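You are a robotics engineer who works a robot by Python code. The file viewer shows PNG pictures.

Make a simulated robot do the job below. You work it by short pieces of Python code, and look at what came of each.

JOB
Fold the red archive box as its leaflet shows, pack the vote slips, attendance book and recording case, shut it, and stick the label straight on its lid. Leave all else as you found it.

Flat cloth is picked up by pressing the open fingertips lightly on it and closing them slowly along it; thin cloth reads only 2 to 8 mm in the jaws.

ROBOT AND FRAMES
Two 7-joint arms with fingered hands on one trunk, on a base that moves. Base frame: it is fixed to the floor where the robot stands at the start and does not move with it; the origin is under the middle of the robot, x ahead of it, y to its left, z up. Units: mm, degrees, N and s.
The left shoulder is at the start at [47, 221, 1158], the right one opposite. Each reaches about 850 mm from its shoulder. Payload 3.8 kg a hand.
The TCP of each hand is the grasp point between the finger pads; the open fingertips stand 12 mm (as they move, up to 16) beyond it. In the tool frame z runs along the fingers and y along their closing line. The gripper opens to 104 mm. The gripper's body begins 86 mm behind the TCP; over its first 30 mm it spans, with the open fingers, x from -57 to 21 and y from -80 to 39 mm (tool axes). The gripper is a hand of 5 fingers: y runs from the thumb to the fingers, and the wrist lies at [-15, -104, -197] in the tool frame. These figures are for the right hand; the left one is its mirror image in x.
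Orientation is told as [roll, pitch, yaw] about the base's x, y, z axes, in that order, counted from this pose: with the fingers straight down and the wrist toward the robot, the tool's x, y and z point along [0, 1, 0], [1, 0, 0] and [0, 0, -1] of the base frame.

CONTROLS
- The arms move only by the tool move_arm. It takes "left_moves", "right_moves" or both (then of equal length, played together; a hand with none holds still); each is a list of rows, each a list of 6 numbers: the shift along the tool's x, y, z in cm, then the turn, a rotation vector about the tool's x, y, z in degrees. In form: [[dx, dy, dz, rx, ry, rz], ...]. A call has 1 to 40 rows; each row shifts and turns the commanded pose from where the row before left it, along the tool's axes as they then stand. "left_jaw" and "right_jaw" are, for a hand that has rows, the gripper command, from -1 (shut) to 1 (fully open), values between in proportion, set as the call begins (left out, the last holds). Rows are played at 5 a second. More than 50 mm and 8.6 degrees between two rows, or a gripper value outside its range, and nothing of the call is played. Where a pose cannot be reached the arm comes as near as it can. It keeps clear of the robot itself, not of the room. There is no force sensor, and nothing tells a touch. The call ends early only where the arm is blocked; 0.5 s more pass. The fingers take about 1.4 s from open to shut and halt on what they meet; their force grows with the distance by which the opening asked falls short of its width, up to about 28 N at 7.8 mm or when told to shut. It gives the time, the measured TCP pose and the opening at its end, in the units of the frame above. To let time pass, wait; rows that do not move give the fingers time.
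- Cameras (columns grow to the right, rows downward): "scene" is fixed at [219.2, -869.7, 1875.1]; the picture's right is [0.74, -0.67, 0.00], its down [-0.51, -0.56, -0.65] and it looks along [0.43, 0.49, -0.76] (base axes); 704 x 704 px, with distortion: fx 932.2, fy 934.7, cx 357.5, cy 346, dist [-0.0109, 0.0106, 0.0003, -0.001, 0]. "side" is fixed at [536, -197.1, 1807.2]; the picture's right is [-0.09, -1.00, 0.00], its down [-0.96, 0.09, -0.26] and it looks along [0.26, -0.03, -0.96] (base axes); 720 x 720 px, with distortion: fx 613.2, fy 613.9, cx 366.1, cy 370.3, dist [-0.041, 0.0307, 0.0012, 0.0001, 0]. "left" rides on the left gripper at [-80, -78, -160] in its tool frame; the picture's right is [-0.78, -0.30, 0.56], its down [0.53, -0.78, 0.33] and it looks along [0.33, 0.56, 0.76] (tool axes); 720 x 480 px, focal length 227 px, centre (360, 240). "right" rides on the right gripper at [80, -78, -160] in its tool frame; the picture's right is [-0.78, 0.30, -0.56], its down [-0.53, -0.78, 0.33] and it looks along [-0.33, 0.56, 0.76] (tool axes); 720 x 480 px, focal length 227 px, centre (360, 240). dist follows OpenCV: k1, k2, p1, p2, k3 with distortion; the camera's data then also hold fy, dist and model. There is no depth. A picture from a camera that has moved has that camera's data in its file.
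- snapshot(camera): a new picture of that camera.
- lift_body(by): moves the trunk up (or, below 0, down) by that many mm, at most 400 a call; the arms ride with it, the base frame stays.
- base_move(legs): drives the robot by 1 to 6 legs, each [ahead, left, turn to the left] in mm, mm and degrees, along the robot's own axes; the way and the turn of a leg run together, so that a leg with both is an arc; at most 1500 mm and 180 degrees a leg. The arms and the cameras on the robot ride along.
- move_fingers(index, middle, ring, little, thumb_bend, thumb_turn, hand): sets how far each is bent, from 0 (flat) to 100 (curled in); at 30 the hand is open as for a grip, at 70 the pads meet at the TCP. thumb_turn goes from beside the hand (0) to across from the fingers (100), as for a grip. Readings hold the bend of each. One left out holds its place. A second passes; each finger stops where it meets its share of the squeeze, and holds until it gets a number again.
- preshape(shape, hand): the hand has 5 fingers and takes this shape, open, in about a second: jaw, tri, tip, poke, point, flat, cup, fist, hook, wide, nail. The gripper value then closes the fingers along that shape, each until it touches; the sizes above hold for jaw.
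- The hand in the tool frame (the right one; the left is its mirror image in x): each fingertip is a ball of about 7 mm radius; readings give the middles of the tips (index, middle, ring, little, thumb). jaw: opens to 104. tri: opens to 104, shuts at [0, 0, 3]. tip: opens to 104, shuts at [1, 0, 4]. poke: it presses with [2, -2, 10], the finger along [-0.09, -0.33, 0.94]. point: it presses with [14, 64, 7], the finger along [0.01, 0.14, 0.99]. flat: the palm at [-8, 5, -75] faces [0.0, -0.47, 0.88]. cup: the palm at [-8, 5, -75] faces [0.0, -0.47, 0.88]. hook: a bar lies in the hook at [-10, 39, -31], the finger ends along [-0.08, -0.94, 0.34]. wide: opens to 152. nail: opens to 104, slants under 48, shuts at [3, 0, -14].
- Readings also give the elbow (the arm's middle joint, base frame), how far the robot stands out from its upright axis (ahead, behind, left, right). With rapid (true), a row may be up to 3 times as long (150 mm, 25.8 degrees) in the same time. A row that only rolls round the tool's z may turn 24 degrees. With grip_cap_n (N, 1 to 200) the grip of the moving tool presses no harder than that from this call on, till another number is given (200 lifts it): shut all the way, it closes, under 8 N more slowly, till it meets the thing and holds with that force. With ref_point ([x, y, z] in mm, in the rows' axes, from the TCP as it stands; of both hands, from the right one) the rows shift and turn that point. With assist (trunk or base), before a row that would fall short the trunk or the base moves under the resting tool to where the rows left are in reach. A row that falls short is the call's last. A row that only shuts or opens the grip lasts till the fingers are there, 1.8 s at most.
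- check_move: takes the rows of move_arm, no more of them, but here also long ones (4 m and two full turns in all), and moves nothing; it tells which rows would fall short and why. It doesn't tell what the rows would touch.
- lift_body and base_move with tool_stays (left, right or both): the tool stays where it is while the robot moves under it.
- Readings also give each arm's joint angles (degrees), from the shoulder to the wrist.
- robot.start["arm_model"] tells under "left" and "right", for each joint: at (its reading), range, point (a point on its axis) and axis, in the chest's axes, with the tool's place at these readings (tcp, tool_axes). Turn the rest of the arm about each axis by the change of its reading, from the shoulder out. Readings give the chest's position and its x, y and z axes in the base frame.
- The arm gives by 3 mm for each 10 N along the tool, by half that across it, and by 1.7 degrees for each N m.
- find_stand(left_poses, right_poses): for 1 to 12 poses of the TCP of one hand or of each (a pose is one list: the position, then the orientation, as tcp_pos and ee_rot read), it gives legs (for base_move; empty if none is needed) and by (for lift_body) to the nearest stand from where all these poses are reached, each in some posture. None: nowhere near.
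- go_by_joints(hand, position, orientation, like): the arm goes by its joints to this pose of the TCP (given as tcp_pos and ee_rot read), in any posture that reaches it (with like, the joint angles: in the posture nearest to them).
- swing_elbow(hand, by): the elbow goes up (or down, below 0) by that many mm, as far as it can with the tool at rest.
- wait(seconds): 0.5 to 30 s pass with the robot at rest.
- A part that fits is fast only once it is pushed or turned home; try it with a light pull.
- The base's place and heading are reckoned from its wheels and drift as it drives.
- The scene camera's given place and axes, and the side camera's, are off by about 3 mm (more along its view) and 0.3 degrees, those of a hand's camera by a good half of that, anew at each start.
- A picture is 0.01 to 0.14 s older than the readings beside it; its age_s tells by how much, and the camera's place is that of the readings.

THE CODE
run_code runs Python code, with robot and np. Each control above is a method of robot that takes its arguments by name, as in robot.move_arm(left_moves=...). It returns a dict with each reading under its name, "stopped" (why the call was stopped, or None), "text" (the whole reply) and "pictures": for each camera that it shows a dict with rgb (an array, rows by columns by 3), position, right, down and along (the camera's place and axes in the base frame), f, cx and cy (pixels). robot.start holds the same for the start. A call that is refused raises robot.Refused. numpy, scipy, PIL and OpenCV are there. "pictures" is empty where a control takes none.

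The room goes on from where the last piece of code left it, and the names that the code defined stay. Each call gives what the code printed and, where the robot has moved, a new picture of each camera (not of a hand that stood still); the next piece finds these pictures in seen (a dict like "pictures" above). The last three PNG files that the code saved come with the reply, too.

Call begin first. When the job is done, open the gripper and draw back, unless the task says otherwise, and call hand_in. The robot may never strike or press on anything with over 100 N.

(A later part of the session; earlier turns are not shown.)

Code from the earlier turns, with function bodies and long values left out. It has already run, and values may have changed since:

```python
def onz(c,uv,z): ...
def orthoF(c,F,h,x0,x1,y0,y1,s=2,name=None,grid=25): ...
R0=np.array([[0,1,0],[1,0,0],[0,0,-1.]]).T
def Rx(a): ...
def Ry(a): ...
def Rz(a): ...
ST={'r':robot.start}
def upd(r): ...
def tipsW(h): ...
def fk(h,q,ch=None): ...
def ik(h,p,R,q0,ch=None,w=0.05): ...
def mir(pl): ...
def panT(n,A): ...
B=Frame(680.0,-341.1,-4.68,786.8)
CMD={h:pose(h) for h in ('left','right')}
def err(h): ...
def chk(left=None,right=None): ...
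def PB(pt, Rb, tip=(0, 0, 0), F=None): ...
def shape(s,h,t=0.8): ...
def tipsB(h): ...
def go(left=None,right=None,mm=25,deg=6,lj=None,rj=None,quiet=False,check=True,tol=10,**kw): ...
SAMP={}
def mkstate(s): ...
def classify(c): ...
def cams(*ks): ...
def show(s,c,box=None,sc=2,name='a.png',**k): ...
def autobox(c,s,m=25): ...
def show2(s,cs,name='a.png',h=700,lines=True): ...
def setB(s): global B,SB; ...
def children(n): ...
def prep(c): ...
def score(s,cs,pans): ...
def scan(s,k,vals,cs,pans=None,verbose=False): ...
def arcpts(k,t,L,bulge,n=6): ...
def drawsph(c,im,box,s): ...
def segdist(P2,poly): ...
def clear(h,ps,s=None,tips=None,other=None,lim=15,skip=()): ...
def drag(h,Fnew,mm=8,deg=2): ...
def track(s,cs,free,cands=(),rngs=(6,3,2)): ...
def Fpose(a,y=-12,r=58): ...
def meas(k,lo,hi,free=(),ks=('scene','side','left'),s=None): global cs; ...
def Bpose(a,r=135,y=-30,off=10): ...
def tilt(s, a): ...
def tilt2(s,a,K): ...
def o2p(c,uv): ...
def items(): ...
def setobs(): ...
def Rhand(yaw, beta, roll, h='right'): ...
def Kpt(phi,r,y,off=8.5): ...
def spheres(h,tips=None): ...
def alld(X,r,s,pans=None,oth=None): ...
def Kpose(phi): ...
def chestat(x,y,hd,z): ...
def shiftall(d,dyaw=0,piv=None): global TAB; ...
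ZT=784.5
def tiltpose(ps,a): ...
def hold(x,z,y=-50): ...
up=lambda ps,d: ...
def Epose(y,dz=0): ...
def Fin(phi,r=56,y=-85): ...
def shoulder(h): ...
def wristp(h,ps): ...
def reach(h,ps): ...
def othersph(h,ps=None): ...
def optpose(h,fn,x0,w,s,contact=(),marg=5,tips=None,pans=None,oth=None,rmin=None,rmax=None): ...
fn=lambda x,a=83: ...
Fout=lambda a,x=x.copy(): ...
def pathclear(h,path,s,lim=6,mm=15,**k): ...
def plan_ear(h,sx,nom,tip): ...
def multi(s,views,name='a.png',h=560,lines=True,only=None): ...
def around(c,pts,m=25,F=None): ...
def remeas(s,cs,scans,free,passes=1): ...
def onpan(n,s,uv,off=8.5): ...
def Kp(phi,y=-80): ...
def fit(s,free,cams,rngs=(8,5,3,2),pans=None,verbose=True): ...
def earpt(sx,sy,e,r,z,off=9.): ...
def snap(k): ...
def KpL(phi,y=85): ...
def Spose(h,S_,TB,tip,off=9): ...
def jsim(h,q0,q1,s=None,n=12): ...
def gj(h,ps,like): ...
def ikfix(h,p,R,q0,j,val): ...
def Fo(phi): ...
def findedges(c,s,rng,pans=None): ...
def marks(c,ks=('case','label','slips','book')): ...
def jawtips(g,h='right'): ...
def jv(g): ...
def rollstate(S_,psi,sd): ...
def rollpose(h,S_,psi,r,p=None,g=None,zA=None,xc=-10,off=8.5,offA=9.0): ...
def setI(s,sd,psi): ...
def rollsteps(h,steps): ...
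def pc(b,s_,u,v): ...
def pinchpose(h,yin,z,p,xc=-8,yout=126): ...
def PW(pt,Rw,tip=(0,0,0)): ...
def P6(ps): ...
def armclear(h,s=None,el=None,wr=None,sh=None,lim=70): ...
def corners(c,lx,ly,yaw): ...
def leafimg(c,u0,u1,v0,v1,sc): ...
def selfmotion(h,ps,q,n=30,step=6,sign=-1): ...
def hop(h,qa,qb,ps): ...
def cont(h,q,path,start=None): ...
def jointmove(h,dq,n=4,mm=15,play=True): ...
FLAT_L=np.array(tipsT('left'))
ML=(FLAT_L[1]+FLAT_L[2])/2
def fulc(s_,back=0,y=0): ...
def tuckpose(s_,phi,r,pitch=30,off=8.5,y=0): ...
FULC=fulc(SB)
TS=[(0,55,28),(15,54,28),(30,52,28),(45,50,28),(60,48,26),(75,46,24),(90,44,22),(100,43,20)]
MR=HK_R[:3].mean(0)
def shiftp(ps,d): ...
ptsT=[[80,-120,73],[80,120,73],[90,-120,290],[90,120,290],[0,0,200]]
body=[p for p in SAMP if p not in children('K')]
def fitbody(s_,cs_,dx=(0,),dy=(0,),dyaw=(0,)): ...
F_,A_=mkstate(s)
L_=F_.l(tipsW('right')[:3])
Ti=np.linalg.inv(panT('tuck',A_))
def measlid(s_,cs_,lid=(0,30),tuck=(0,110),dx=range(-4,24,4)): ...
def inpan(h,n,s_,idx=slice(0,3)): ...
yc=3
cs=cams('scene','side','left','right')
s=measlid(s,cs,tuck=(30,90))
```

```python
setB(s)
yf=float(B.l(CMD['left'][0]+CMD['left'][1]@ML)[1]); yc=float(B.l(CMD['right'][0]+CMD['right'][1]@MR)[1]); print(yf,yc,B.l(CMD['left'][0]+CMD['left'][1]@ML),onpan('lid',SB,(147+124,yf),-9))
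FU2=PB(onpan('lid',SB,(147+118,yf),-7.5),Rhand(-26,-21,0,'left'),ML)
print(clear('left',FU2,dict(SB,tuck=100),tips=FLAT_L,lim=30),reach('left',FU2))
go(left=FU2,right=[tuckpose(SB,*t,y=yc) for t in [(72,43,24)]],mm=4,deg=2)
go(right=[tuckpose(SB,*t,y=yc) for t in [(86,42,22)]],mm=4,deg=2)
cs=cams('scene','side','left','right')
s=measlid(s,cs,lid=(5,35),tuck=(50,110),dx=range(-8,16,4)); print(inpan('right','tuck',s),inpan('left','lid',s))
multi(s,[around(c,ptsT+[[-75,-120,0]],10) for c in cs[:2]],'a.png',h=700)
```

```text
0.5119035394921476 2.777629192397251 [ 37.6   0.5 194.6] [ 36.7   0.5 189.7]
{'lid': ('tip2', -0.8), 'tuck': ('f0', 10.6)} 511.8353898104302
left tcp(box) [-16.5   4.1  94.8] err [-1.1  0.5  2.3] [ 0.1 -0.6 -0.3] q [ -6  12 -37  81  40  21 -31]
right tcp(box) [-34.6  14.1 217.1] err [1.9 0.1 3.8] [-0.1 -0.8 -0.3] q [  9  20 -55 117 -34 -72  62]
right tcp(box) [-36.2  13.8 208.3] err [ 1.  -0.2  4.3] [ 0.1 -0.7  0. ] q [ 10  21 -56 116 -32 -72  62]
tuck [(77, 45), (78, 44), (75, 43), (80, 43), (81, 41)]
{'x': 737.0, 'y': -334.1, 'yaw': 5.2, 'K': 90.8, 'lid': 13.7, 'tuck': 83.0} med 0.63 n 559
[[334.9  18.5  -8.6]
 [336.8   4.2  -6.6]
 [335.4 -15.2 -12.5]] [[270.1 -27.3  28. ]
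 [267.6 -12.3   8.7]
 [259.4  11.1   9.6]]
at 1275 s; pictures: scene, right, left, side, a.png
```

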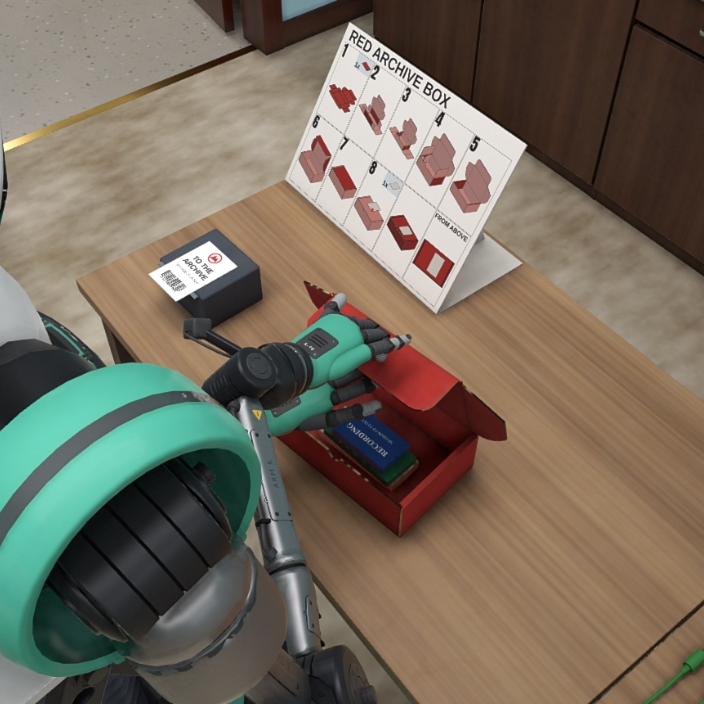

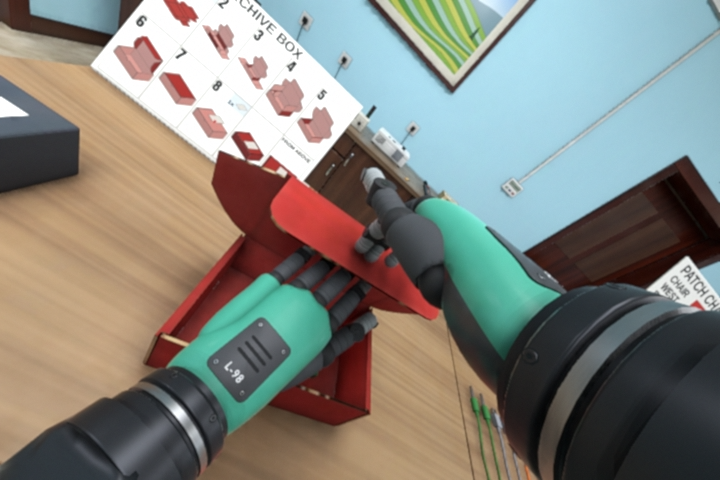

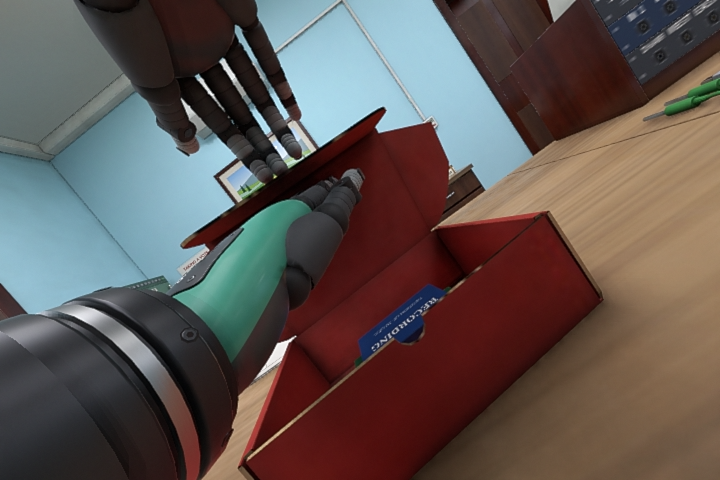

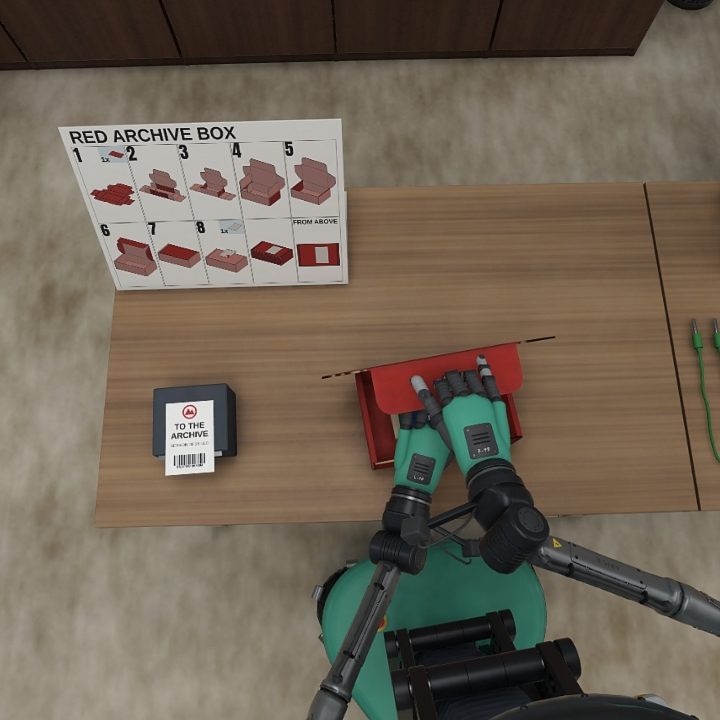

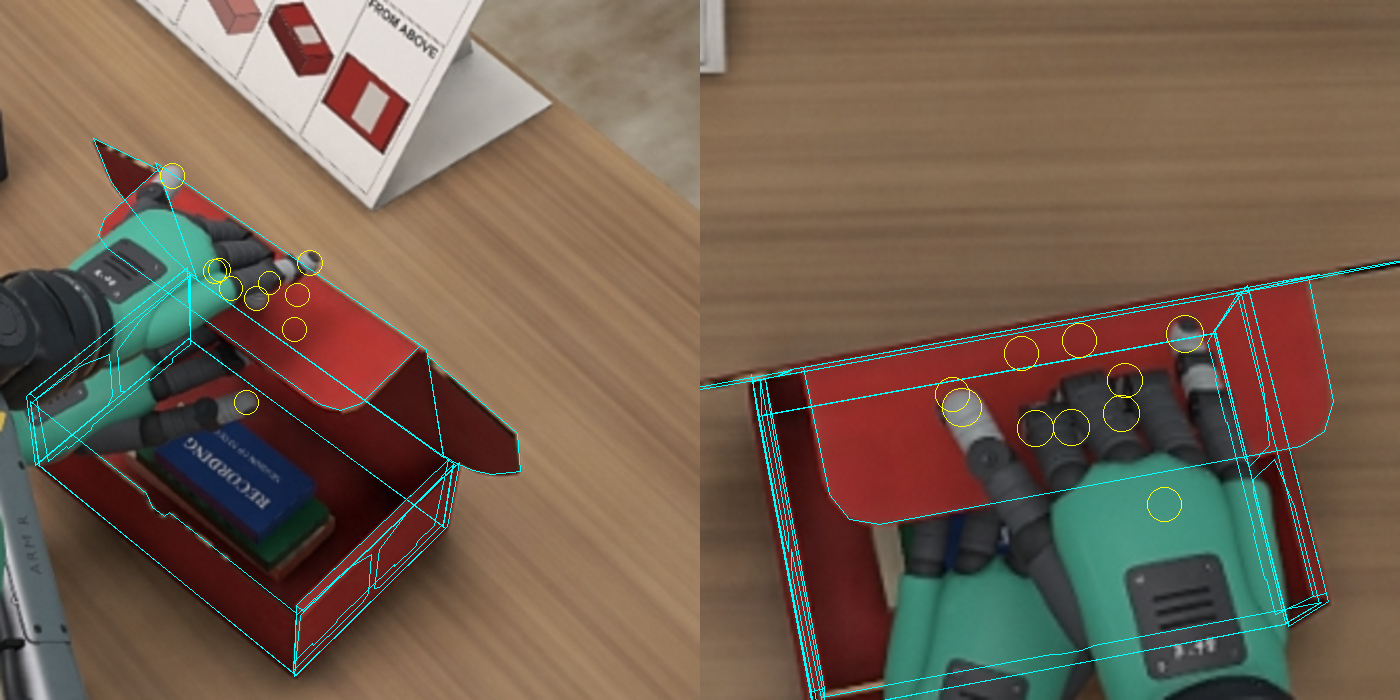

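```python
go(right=[tuckpose(SB,*t,y=yc) for t in [(102,41,20)]],mm=4,deg=2)
cs=cams('scene','side','left','right')
rec=(tipsW('right'),err('right'),err('left'))
go(right=[tuckpose(SB,*t,y=yc) for t in [(86,42,22),(70,44,24),(55,46,26),(42,48,26)]],mm=6,deg=3)
s1=measlid(s,cs,lid=(5,35),tuck=(70,120),dx=range(-8,16,4))
cs=cams('scene','side','left','right')
s=measlid(s1,cs,lid=(0,30),tuck=(30,100),dx=range(-8,16,4)); print(inpan('right','tuck',s),inpan('left','lid',s))
multi(s,[around(c,ptsT+[[-75,-120,0]],10) for c in cs[:2]],'a.png',h=700)
```

```text
right tcp(box) [-35.1  15.3 196.8] err [-0.1  1.3  3. ] [ 0.3 -0.7  0.1] q [ 10  20 -55 114 -30 -71  62]
right tcp(box) [-29.6  13.  235.7] err [-0.3 -1.   1. ] [ 0.2  0.1 -0.2] q [ 10  21 -55 119 -33 -72  61]
tuck [(97, 49), (92, 44), (91, 44), (94, 43), (98, 43)]
{'x': 735.6, 'y': -335.4, 'yaw': 5.2, 'K': 90.0, 'lid': 13.7, 'tuck': 97.1} med 0.79 n 574
tuck [(63, 51), (61, 50), (60, 49), (58, 46), (64, 45)]
{'x': 736.4, 'y': -334.6, 'yaw': 5.3, 'K': 89.8, 'lid': 6.3, 'tuck': 61.9} med 0.69 n 615
[[357.   18.8  -6.7]
 [357.6   1.1  -5.6]
 [360.5 -15.8  -8. ]] [[263.2 -27.3  44.9]
 [264.2 -11.6  26.2]
 [256.3  10.8  23.6]]
at 1278 s; pictures: scene, right, side, a.png
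```

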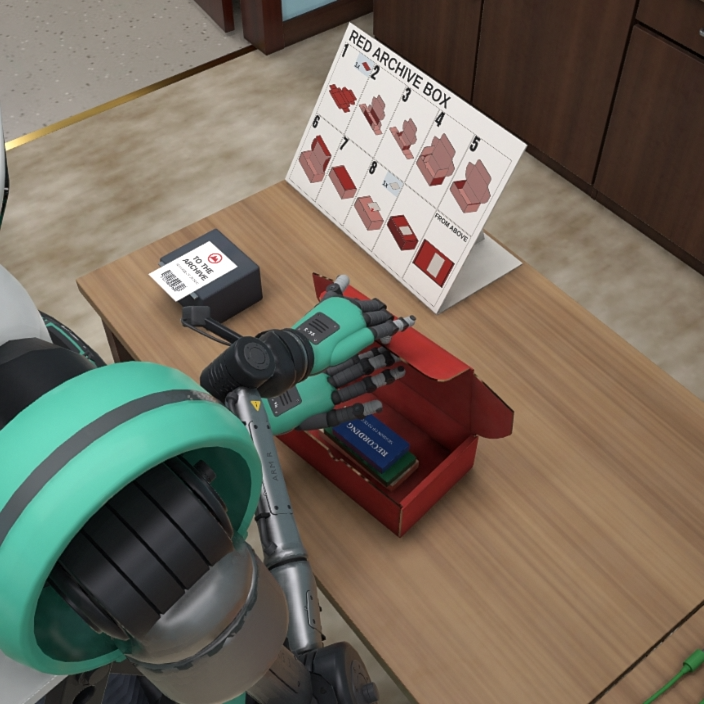

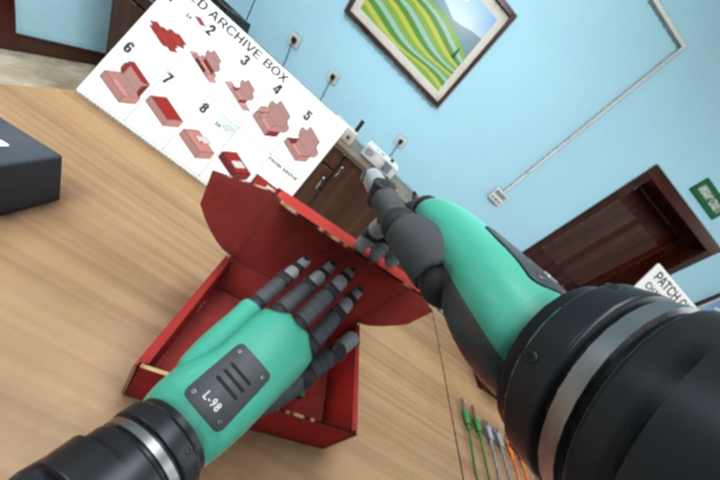

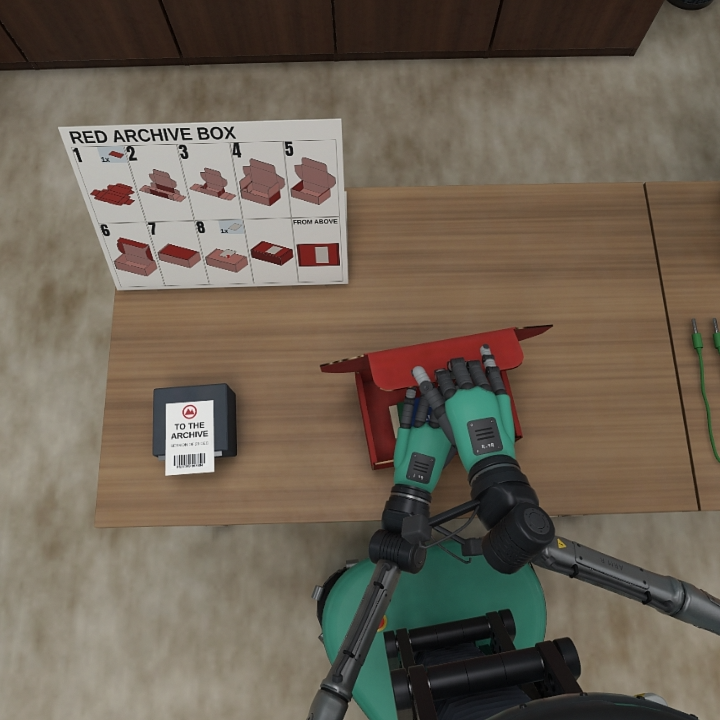

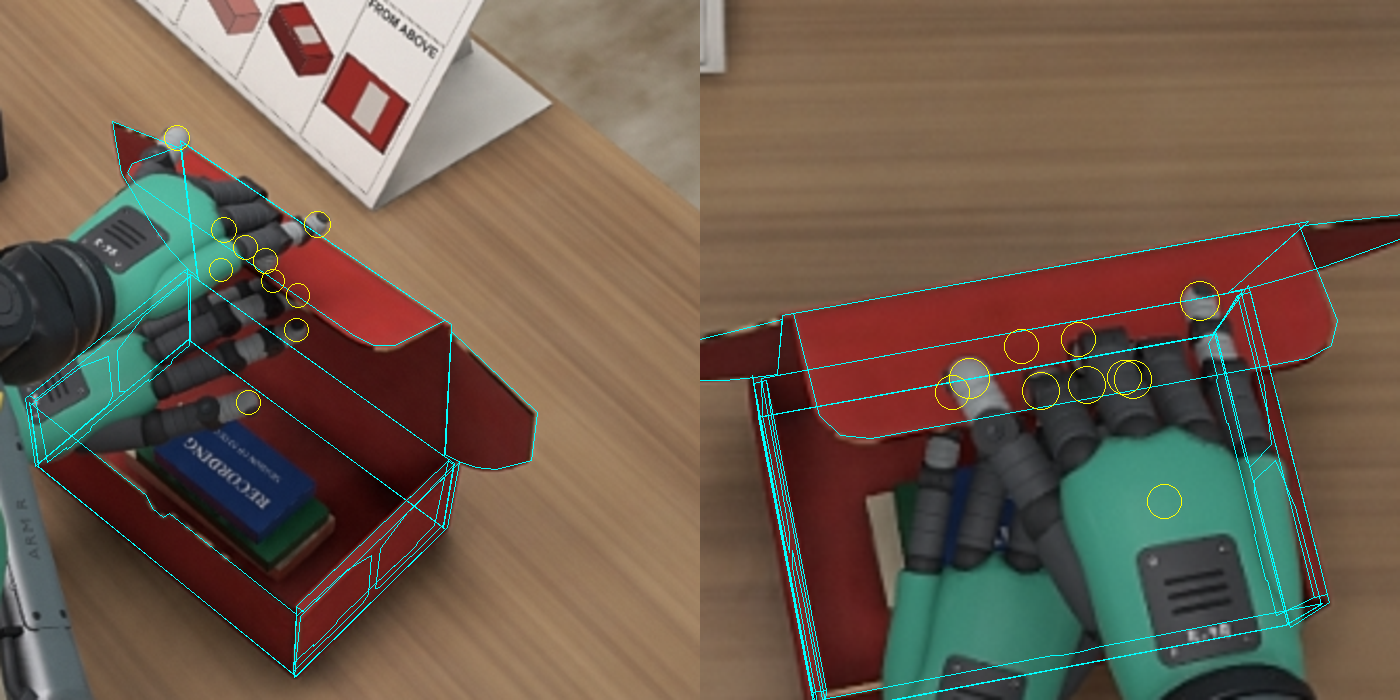

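```python
setB(s)
go(right=[shiftp(CMD['right'],[0,0,30]),shiftp(CMD['right'],[-30,-20,45])],left=[shiftp(CMD['left'],[-15,0,0]),shiftp(CMD['left'],[-45,10,10])],mm=12)
pr=[PB([-45,-110,230],Rz(25)@Ry(-20)),PB([-40,-230,200],Rz(50)@Ry(-20))]
pathclear('right',pr,SB,lim=30); go(right=pr,mm=20)
pl=[PB([-90,20,130],Rz(-15)@Ry(-25))]
pathclear('left',pl,SB,lim=30); go(left=pl,mm=15)
r=upd(robot.lift_body(by=-120,tool_stays='both')); print(r['chest position'],r['left_joint angles'],r['right_joint angles'])
cs=cams('scene','side','left','right')
s=measlid(SB,cs,lid=(-5,20),tuck=(40,80),dx=(0,)); setB(s)
show2(s,cs[:2])
Xst=[onz(cs[1],uv,ZT+41) for uv in [(0,0)]]
orthoF(cs[1],B,41,-90,90,-120,120,3,'b.png',grid=20)
```

```text
left tcp(box) [-64.2  13.2 104.6] err [-1.6  0.6  2.1] [ 0.2  0.1 -0.1] q [-15  15 -36  91  42  20 -36]
right tcp(box) [-60.9  -6.8 281.3] err [0.7 0.1 1.6] [ 0.2 -0.1 -0.1] q [  8  24 -54 131 -32 -79  57]
path {'tuck': ('f1', 2.4)} reach 304 423
right tcp(box) [ -40.6 -230.8  199.1] err [-0.6 -0.8 -0.9] [ 0.1 -0.1 -0.2] q [  2  72 -30 106 120 -26 -67]
path {} reach 398 461
left tcp(box) [-92.1  19.9 129.6] err [-2.1 -0.1 -0.4] [-0.   0.3 -0.2] q [ -13   19  -44  112  139   42 -126]
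[270.1, -351.1, 1241.6] [-9.0, 19.7, -45.0, 133.8, 148.9, 60.1, -141.1] [4.8, 99.2, -25.1, 121.6, 146.1, -19.6, -70.6]
tuck [(65, 66), (64, 66), (62, 65), (58, 64), (59, 59)]
{'x': 735.5, 'y': -336.4, 'yaw': 5.3, 'K': 89.0, 'lid': 5.7, 'tuck': 63.0} med 0.56 n 1011
at 1289 s; pictures: scene, right, left, side, a.png, b.png
```

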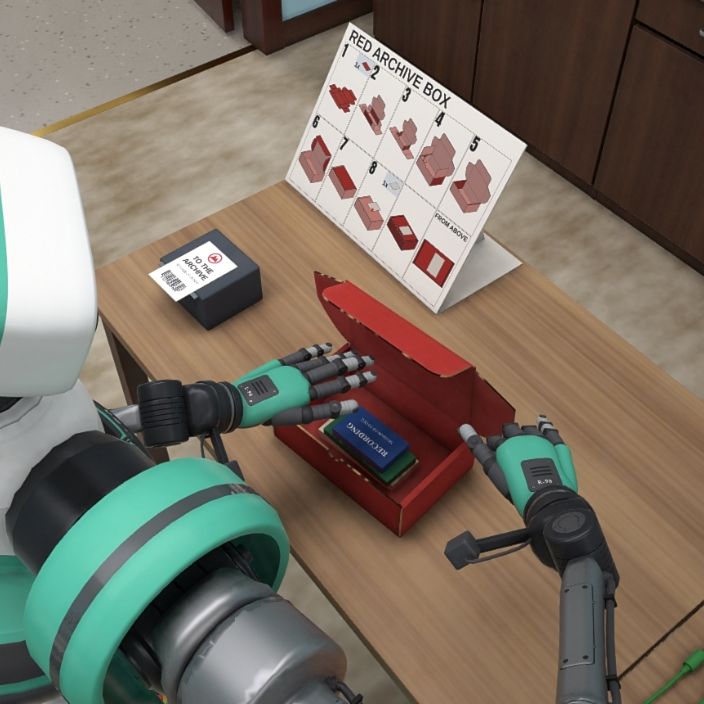

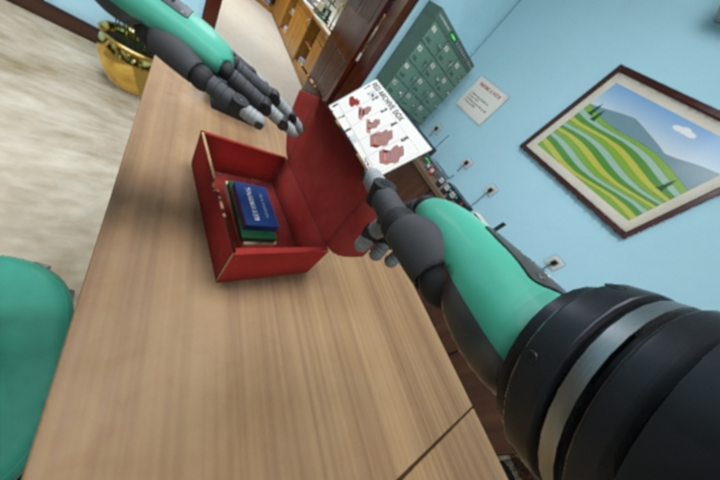

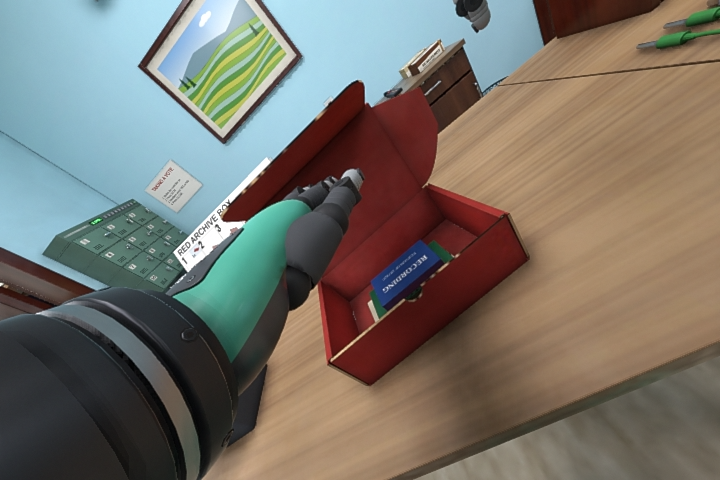

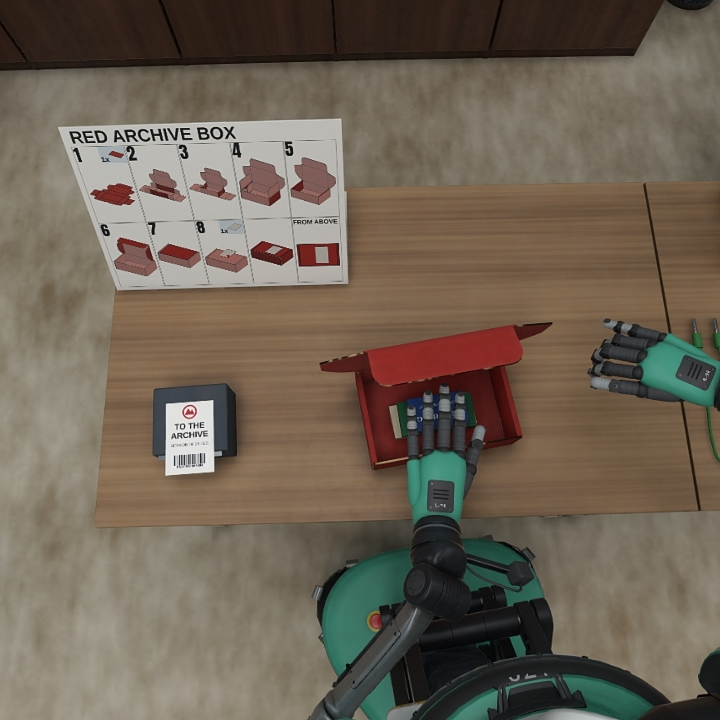

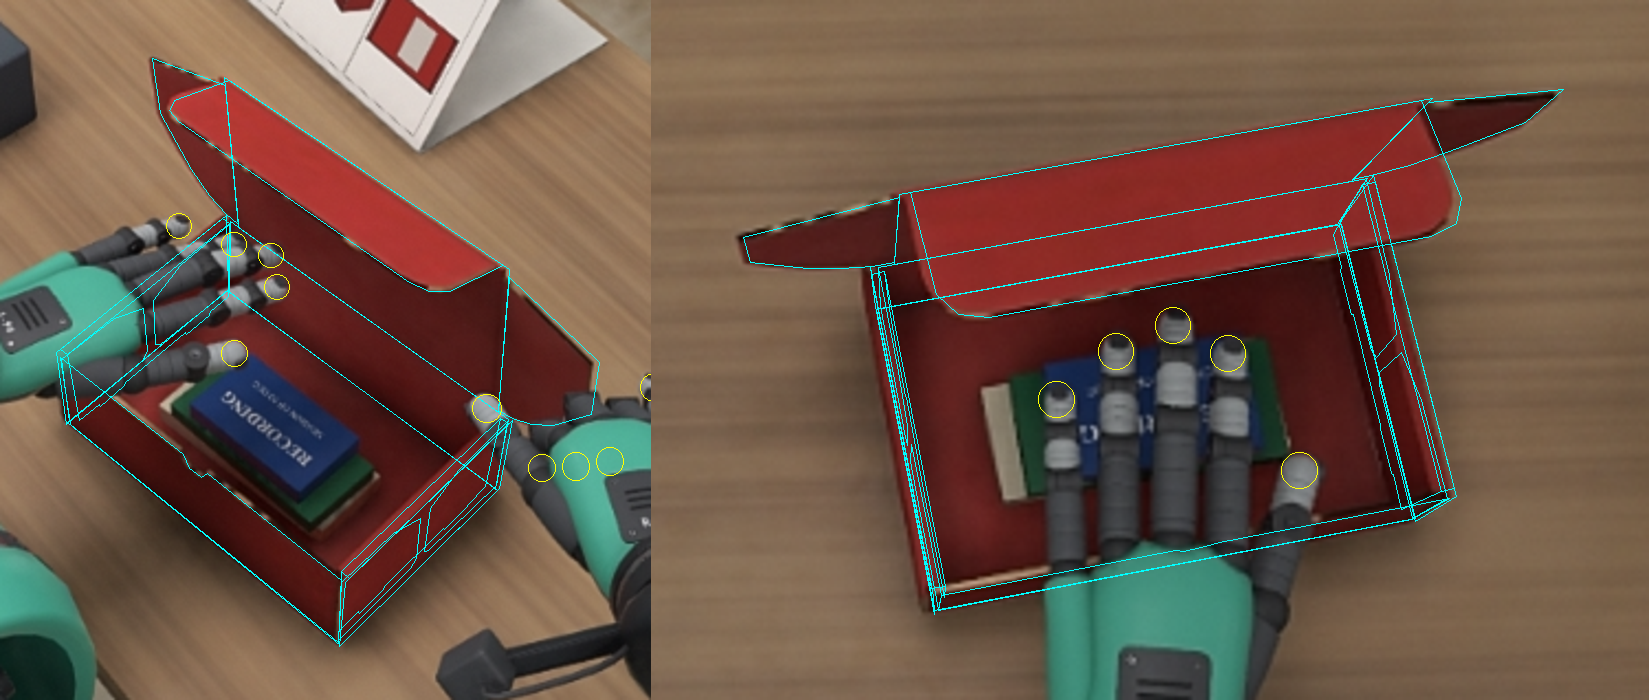

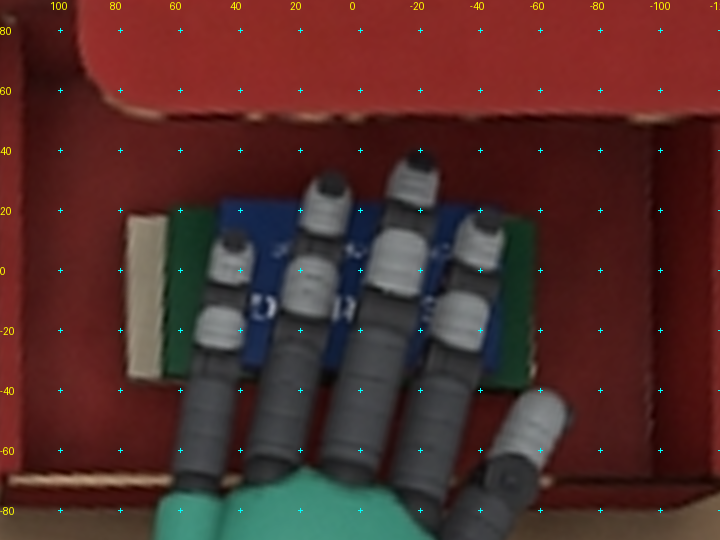

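```python
def tryj(h,ps,seed,s_=None):
    q0=np.array(ST['r'][h+'_joint angles']); q,e=ik(h,ps[0],ps[1],seed); print(h,np.round(q).astype(int),round(e,1),'elbow',np.round(fk(h,q)[2][3])); jsim(h,q0,q,s_,n=20); return q
pL1=PB([-110,170,200],Rz(-30)@Ry(-35)); pathclear('left',[pL1],SB,lim=50); chk(left=[pL1])
def Rside(h,yaw=90,tilt=0):
    # thumb side up, tool z level toward the box middle, finger pads facing the robot
    sg=1 if h=='right' else -1
    return Rz(sg*(yaw-90))@Rx(sg*(90-tilt))
print(Rside('right')@R0)
pR1=PB([40,-270,165],Rside('right',90,12))
qR=tryj('right',pR1,[-10,30,20,110,130,-70,-30]); qR=tryj('right',pR1,[0,30,0,100,-20,70,120]);qR=tryj('right',pR1,[0,30,0,100,60,-70,20])
```

```text
path {'tuck': ('tip1', 16.6)} reach 215 290
left hand would fall short: row 1 (row 1: joint 4 at its end (1 is at the shoulder); short by 104.0 mm and 11.0 degrees; the last pose is in reach with the trunk moved by 50.0 mm; with assist the robot looks for a place from which the rows are in reach)
left fingertips at the last pose, as now bent (base frame): [[664.0, -215.0, 1060.0], [683.0, -199.0, 1061.0], [682.0, -176.0, 1055.0], [670.0, -145.0, 1057.0], [611.0, -222.0, 1056.0]]
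[[ 0.  1.  0.]
 [ 0.  0.  1.]
 [ 1.  0. -0.]]
right [  9  38   4  76 118 -65  -6] 0.1 elbow [ 393. -746. 1016.]
tcp range [ -39.3 -273.4  165. ] [  43.9 -227.4  227.4] {}
right [ 12  54 -18  76 -35  54 163] 0.1 elbow [ 398. -796. 1069.]
tcp range [ -39.3 -337.4  165. ] [ 117.6 -227.7  291.7] {}
right [ 14  21  22  76  95 -80  -1] 0.1 elbow [ 410. -679.  981.]
tcp range [ -39.3 -286.5  165. ] [  54.9 -220.9  265.3] {}
at 1289 s; pictures: scene, side
```

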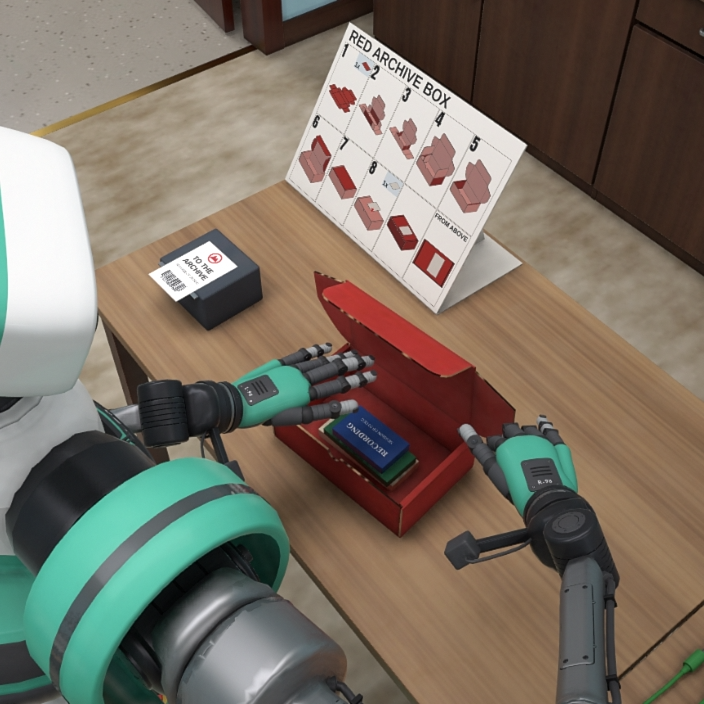

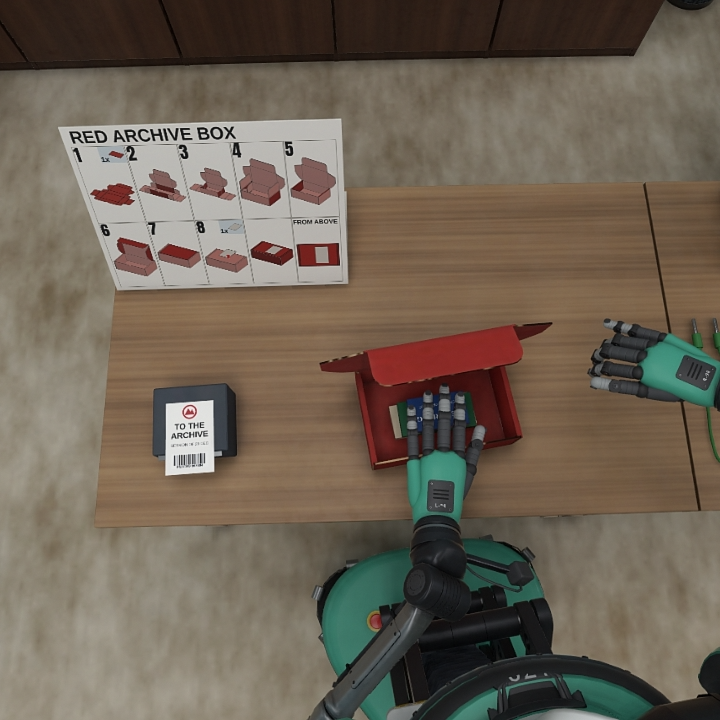

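```python
q,e=ik('right',pR1[0],pR1[1],[-10,30,20,110,130,-70,-30]); gj('right',pR1,q)
shape('jaw','left')
for pt,yaw,p in [([-60,210,150],-40,20),([-60,230,170],-50,30),([-40,250,170],-20,30)]:
    ps=PB(pt,Rz(yaw)@Ry(-p)); print(pt,round(reach('left',ps))); tryj('left',ps,[10,40,-30,120,60,-50,-20])
for pt,yaw,p in [([-40,230,130],-10,60),([-30,240,140],0,70)]:
    path=[PB([-70,120,125],Rz(-12)@Ry(-35)),PB(pt,Rz(yaw)@Ry(-p))]; pathclear('left',path,SB,lim=30); print(np.round(cont('left',ST['r']['left_joint angles'],path)[0])); chk(left=path)
```

```text
right (array([-0. , -0.4, -0.1]), array([ 0.1, -0.1,  0. ])) [9.1, 37.0, 5.3, 76.1, 116.7, -65.8, -5.5]
[-60, 210, 150] 300
left [-21  41   7 134  59 -49 -20] 0.1 elbow [ 217.   62. 1029.]
tcp range [-90.7  22.1 130. ] [-10.  210.  275.1] {'tuck': ('f2', -8.6), 'lid': ('tip2', 41.2), 'dL': ('tip2', 48.9)}
[-60, 230, 170] 331
left [-21  33  17 127  85 -56 -50] 0.1 elbow [ 208.   31. 1008.]
tcp range [-90.7  22.1 130. ] [  8.8 230.  267.5] {'F': ('tip4', 47.9), 'tuck': ('f2', -8.6), 'lid': ('tip2', 31.7), 'dL': ('tip2', 38.4)}
[-40, 250, 170] 279
left [-27  23  13 138  42 -43 -15] 0.1 elbow [174. -19. 994.]
tcp range [-90.7  22.1 130. ] [ -2.8 250.  307.4] {'tuck': ('tip2', -3.6), 'lid': ('tip1', 42.3), 'dL': ('tip2', 48.7)}
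path {} reach 287 358
[-31.  44. -16. 121.  72.  34. -45.]
every row is in reach
left fingertips at the last pose, as now bent (base frame): [[705.0, -120.0, 963.0], [707.0, -103.0, 963.0], [705.0, -86.0, 965.0], [688.0, -70.0, 970.0], [646.0, -109.0, 862.0]]
path {} reach 287 385
[-25.  38. -22. 115.  66.  48. -47.]
every row is in reach
left fingertips at the last pose, as now bent (base frame): [[706.0, -104.0, 978.0], [705.0, -87.0, 978.0], [700.0, -71.0, 980.0], [680.0, -58.0, 981.0], [664.0, -102.0, 868.0]]
at 1293 s; pictures: scene, right, left, side
```

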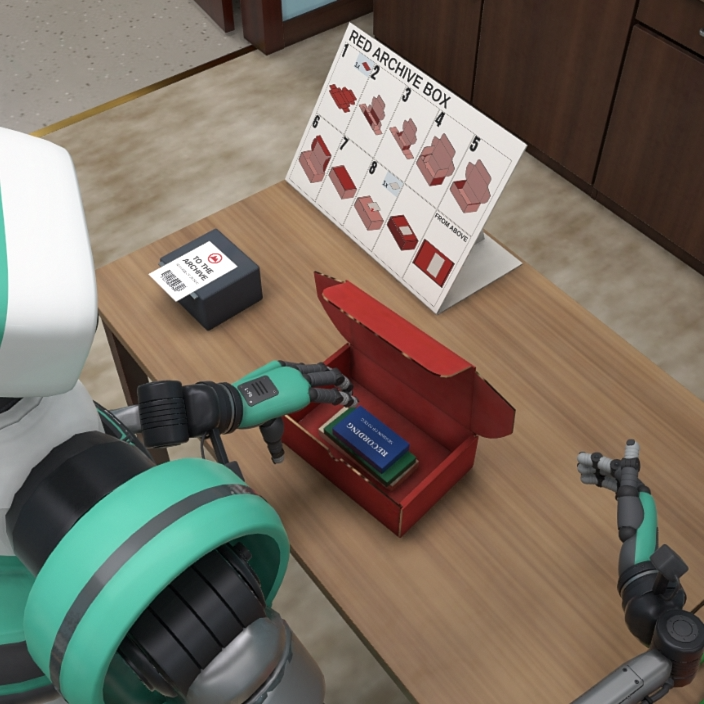

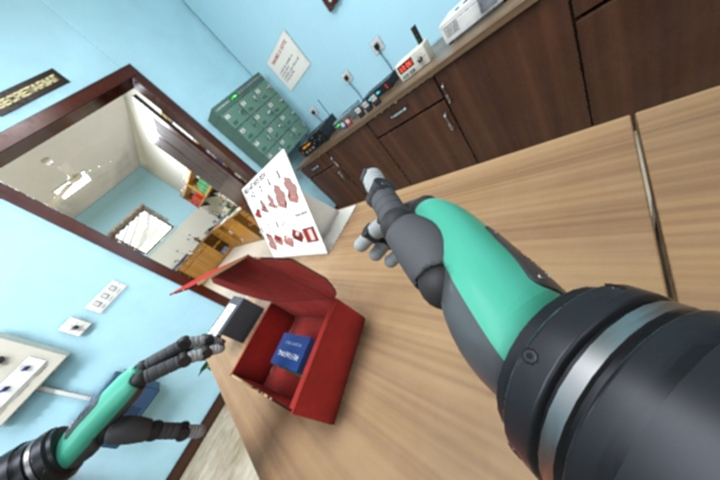

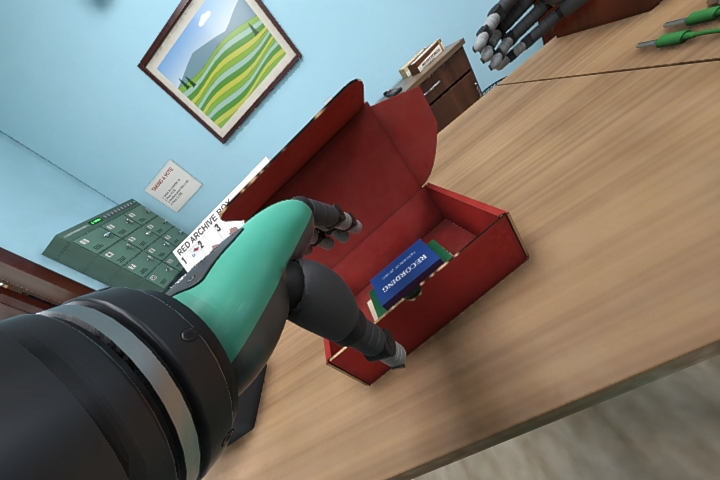

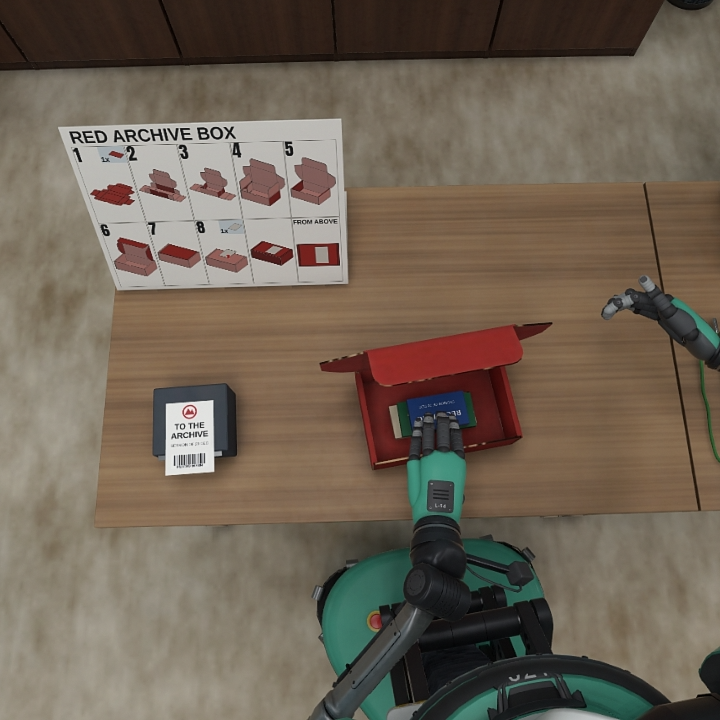

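```python
path=[PB([-70,120,135],Rz(-12)@Ry(-35)),PB([-25,225,150],Rz(-15)@Ry(-50))]
w=pathclear('left',path,SB,lim=40); go(left=path,mm=18)
for pt,yaw,p in [([-30,215,150],-25,20),([-35,200,150],-20,15)]:
    ps=PB(pt,Rz(yaw)@Ry(-p)); print(pt,round(reach('left',ps))); q=tryj('left',ps,[10,30,-30,120,50,-50,-20])
```

```text
path {} reach 280 324
left tcp(box) [-25.9 226.5 147.2] err [-0.9  1.5 -2.8] [ 0.   0.3 -0.1] q [ -33   31   -1  129  130    5 -106]
[-30, 215, 150] 297
left [-16  28   4 134  36 -55  -7] 0.0 elbow [226.   5. 986.]
tcp range [-42.2 147.3 148.8] [-23.4 226.  199.3] {'tuck': ('tip0', 21.5), 'dL': ('tip2', 35.8)}
[-35, 200, 150] 287
left [-12  26  -2 136  24 -64   3] 0.1 elbow [244.  -7. 977.]
tcp range [-54.1 119.7 148.8] [-24.4 226.  201.7] {'tuck': ('tip1', 11.4), 'dL': ('f2', 36.5)}
at 1296 s; pictures: scene, left, side
```

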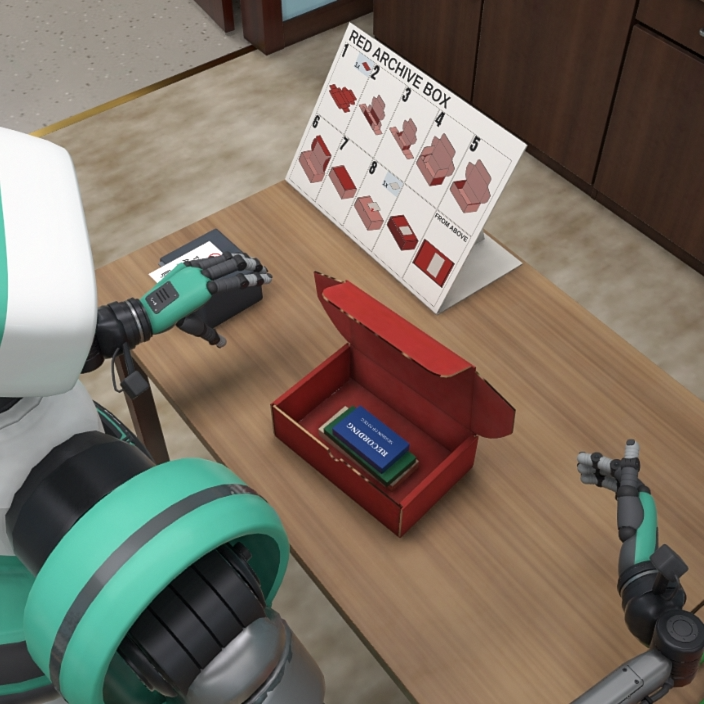

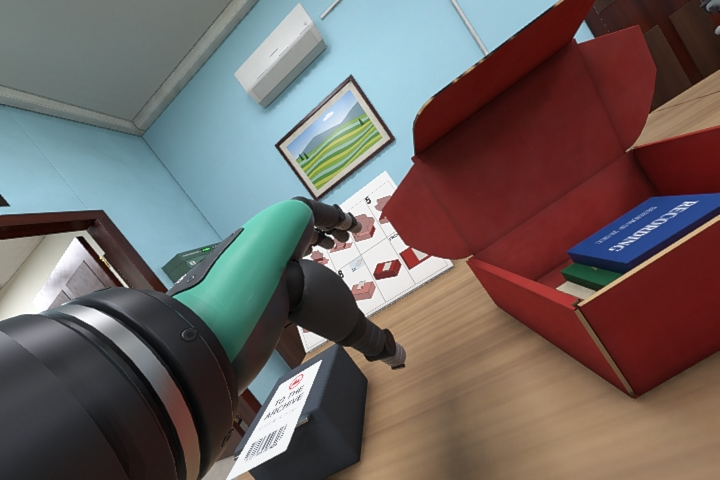

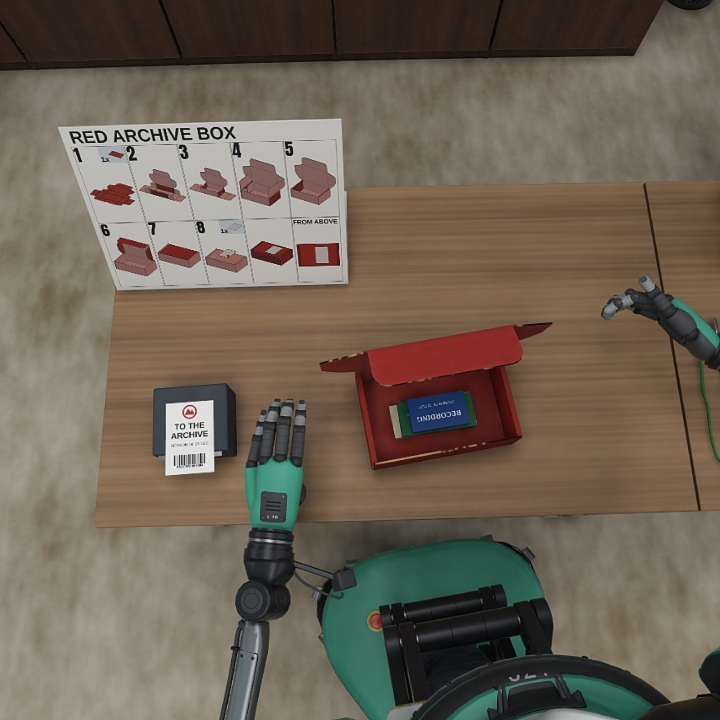

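```python
ps=PB([-25,250,160],Rz(-35)@Ry(-28)); print(round(reach('left',ps))); q=tryj('left',ps,[-20,30,0,130,70,-40,-45])
q0=np.array(ST['r']['left_joint angles']); wmin=min([v[1] for t in np.linspace(0,1,15) for v in clear('left',fk('left',q0*(1-t)+q*t)[:2],SB,lim=99).values()]+[99]); print(wmin)
if wmin>35: gj('left',ps,q)
HOLD=lambda y,yaw,z=10: PB([-3.5,y,z],Rz(yaw))
for h,y,yaw in [('left',5,-4),('right',-5,4)]:
    print(clear(h,HOLD(y,yaw),SB,tips=jawtips(41,h),other=PB([0,-500 if h=='left' else 500,300],Rz(0)),lim=20))
pl=[PB([-45,130,125],Rz(-20)@Ry(-8)),PB([-30,10,105],Rz(-4)),PB([-12,5,85],Rz(-4)),HOLD(5,-4,55),HOLD(5,-4,20)]
pathclear('left',pl,SB,lim=20,tips=jawtips(41,'left')); chk(left=pl)
```

```text
328
left [-20  33  14 128  67 -46 -32] 0.0 elbow [ 212.   31. 1007.]
tcp range [-26.  198.2 148.8] [-18.7 250.  194.4] {'dL': ('tip1', 47.9)}
48.2
left (array([0.4, 1.3, 0.4]), array([-0.1, -0. ,  0.2])) [-20.9, 34.8, 13.8, 127.8, 67.9, -44.8, -31.6]
{'table': ('tip1', -1.0), 'base': ('tip1', -1.8), 'F': ('f4', 7.9), 'K': ('f1', 10.3)}
{'table': ('tip1', -1.0), 'base': ('tip1', -1.8), 'F': ('f4', 7.9), 'K': ('f1', 10.3)}
path {'F': ('f4', 9.1), 'lid': ('f1', 9.7), 'K': ('f1', 10.5), 'base': ('tip1', 8.2), 'table': ('tip1', 9.0)} reach 297 452
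every row is in reach
left fingertips at the last pose, as now bent (base frame): [[790.0, -336.0, 801.0], [790.0, -319.0, 800.0], [791.0, -302.0, 804.0], [785.0, -289.0, 823.0], [673.0, -333.0, 803.0]]
at 1299 s; pictures: scene, left, side
```

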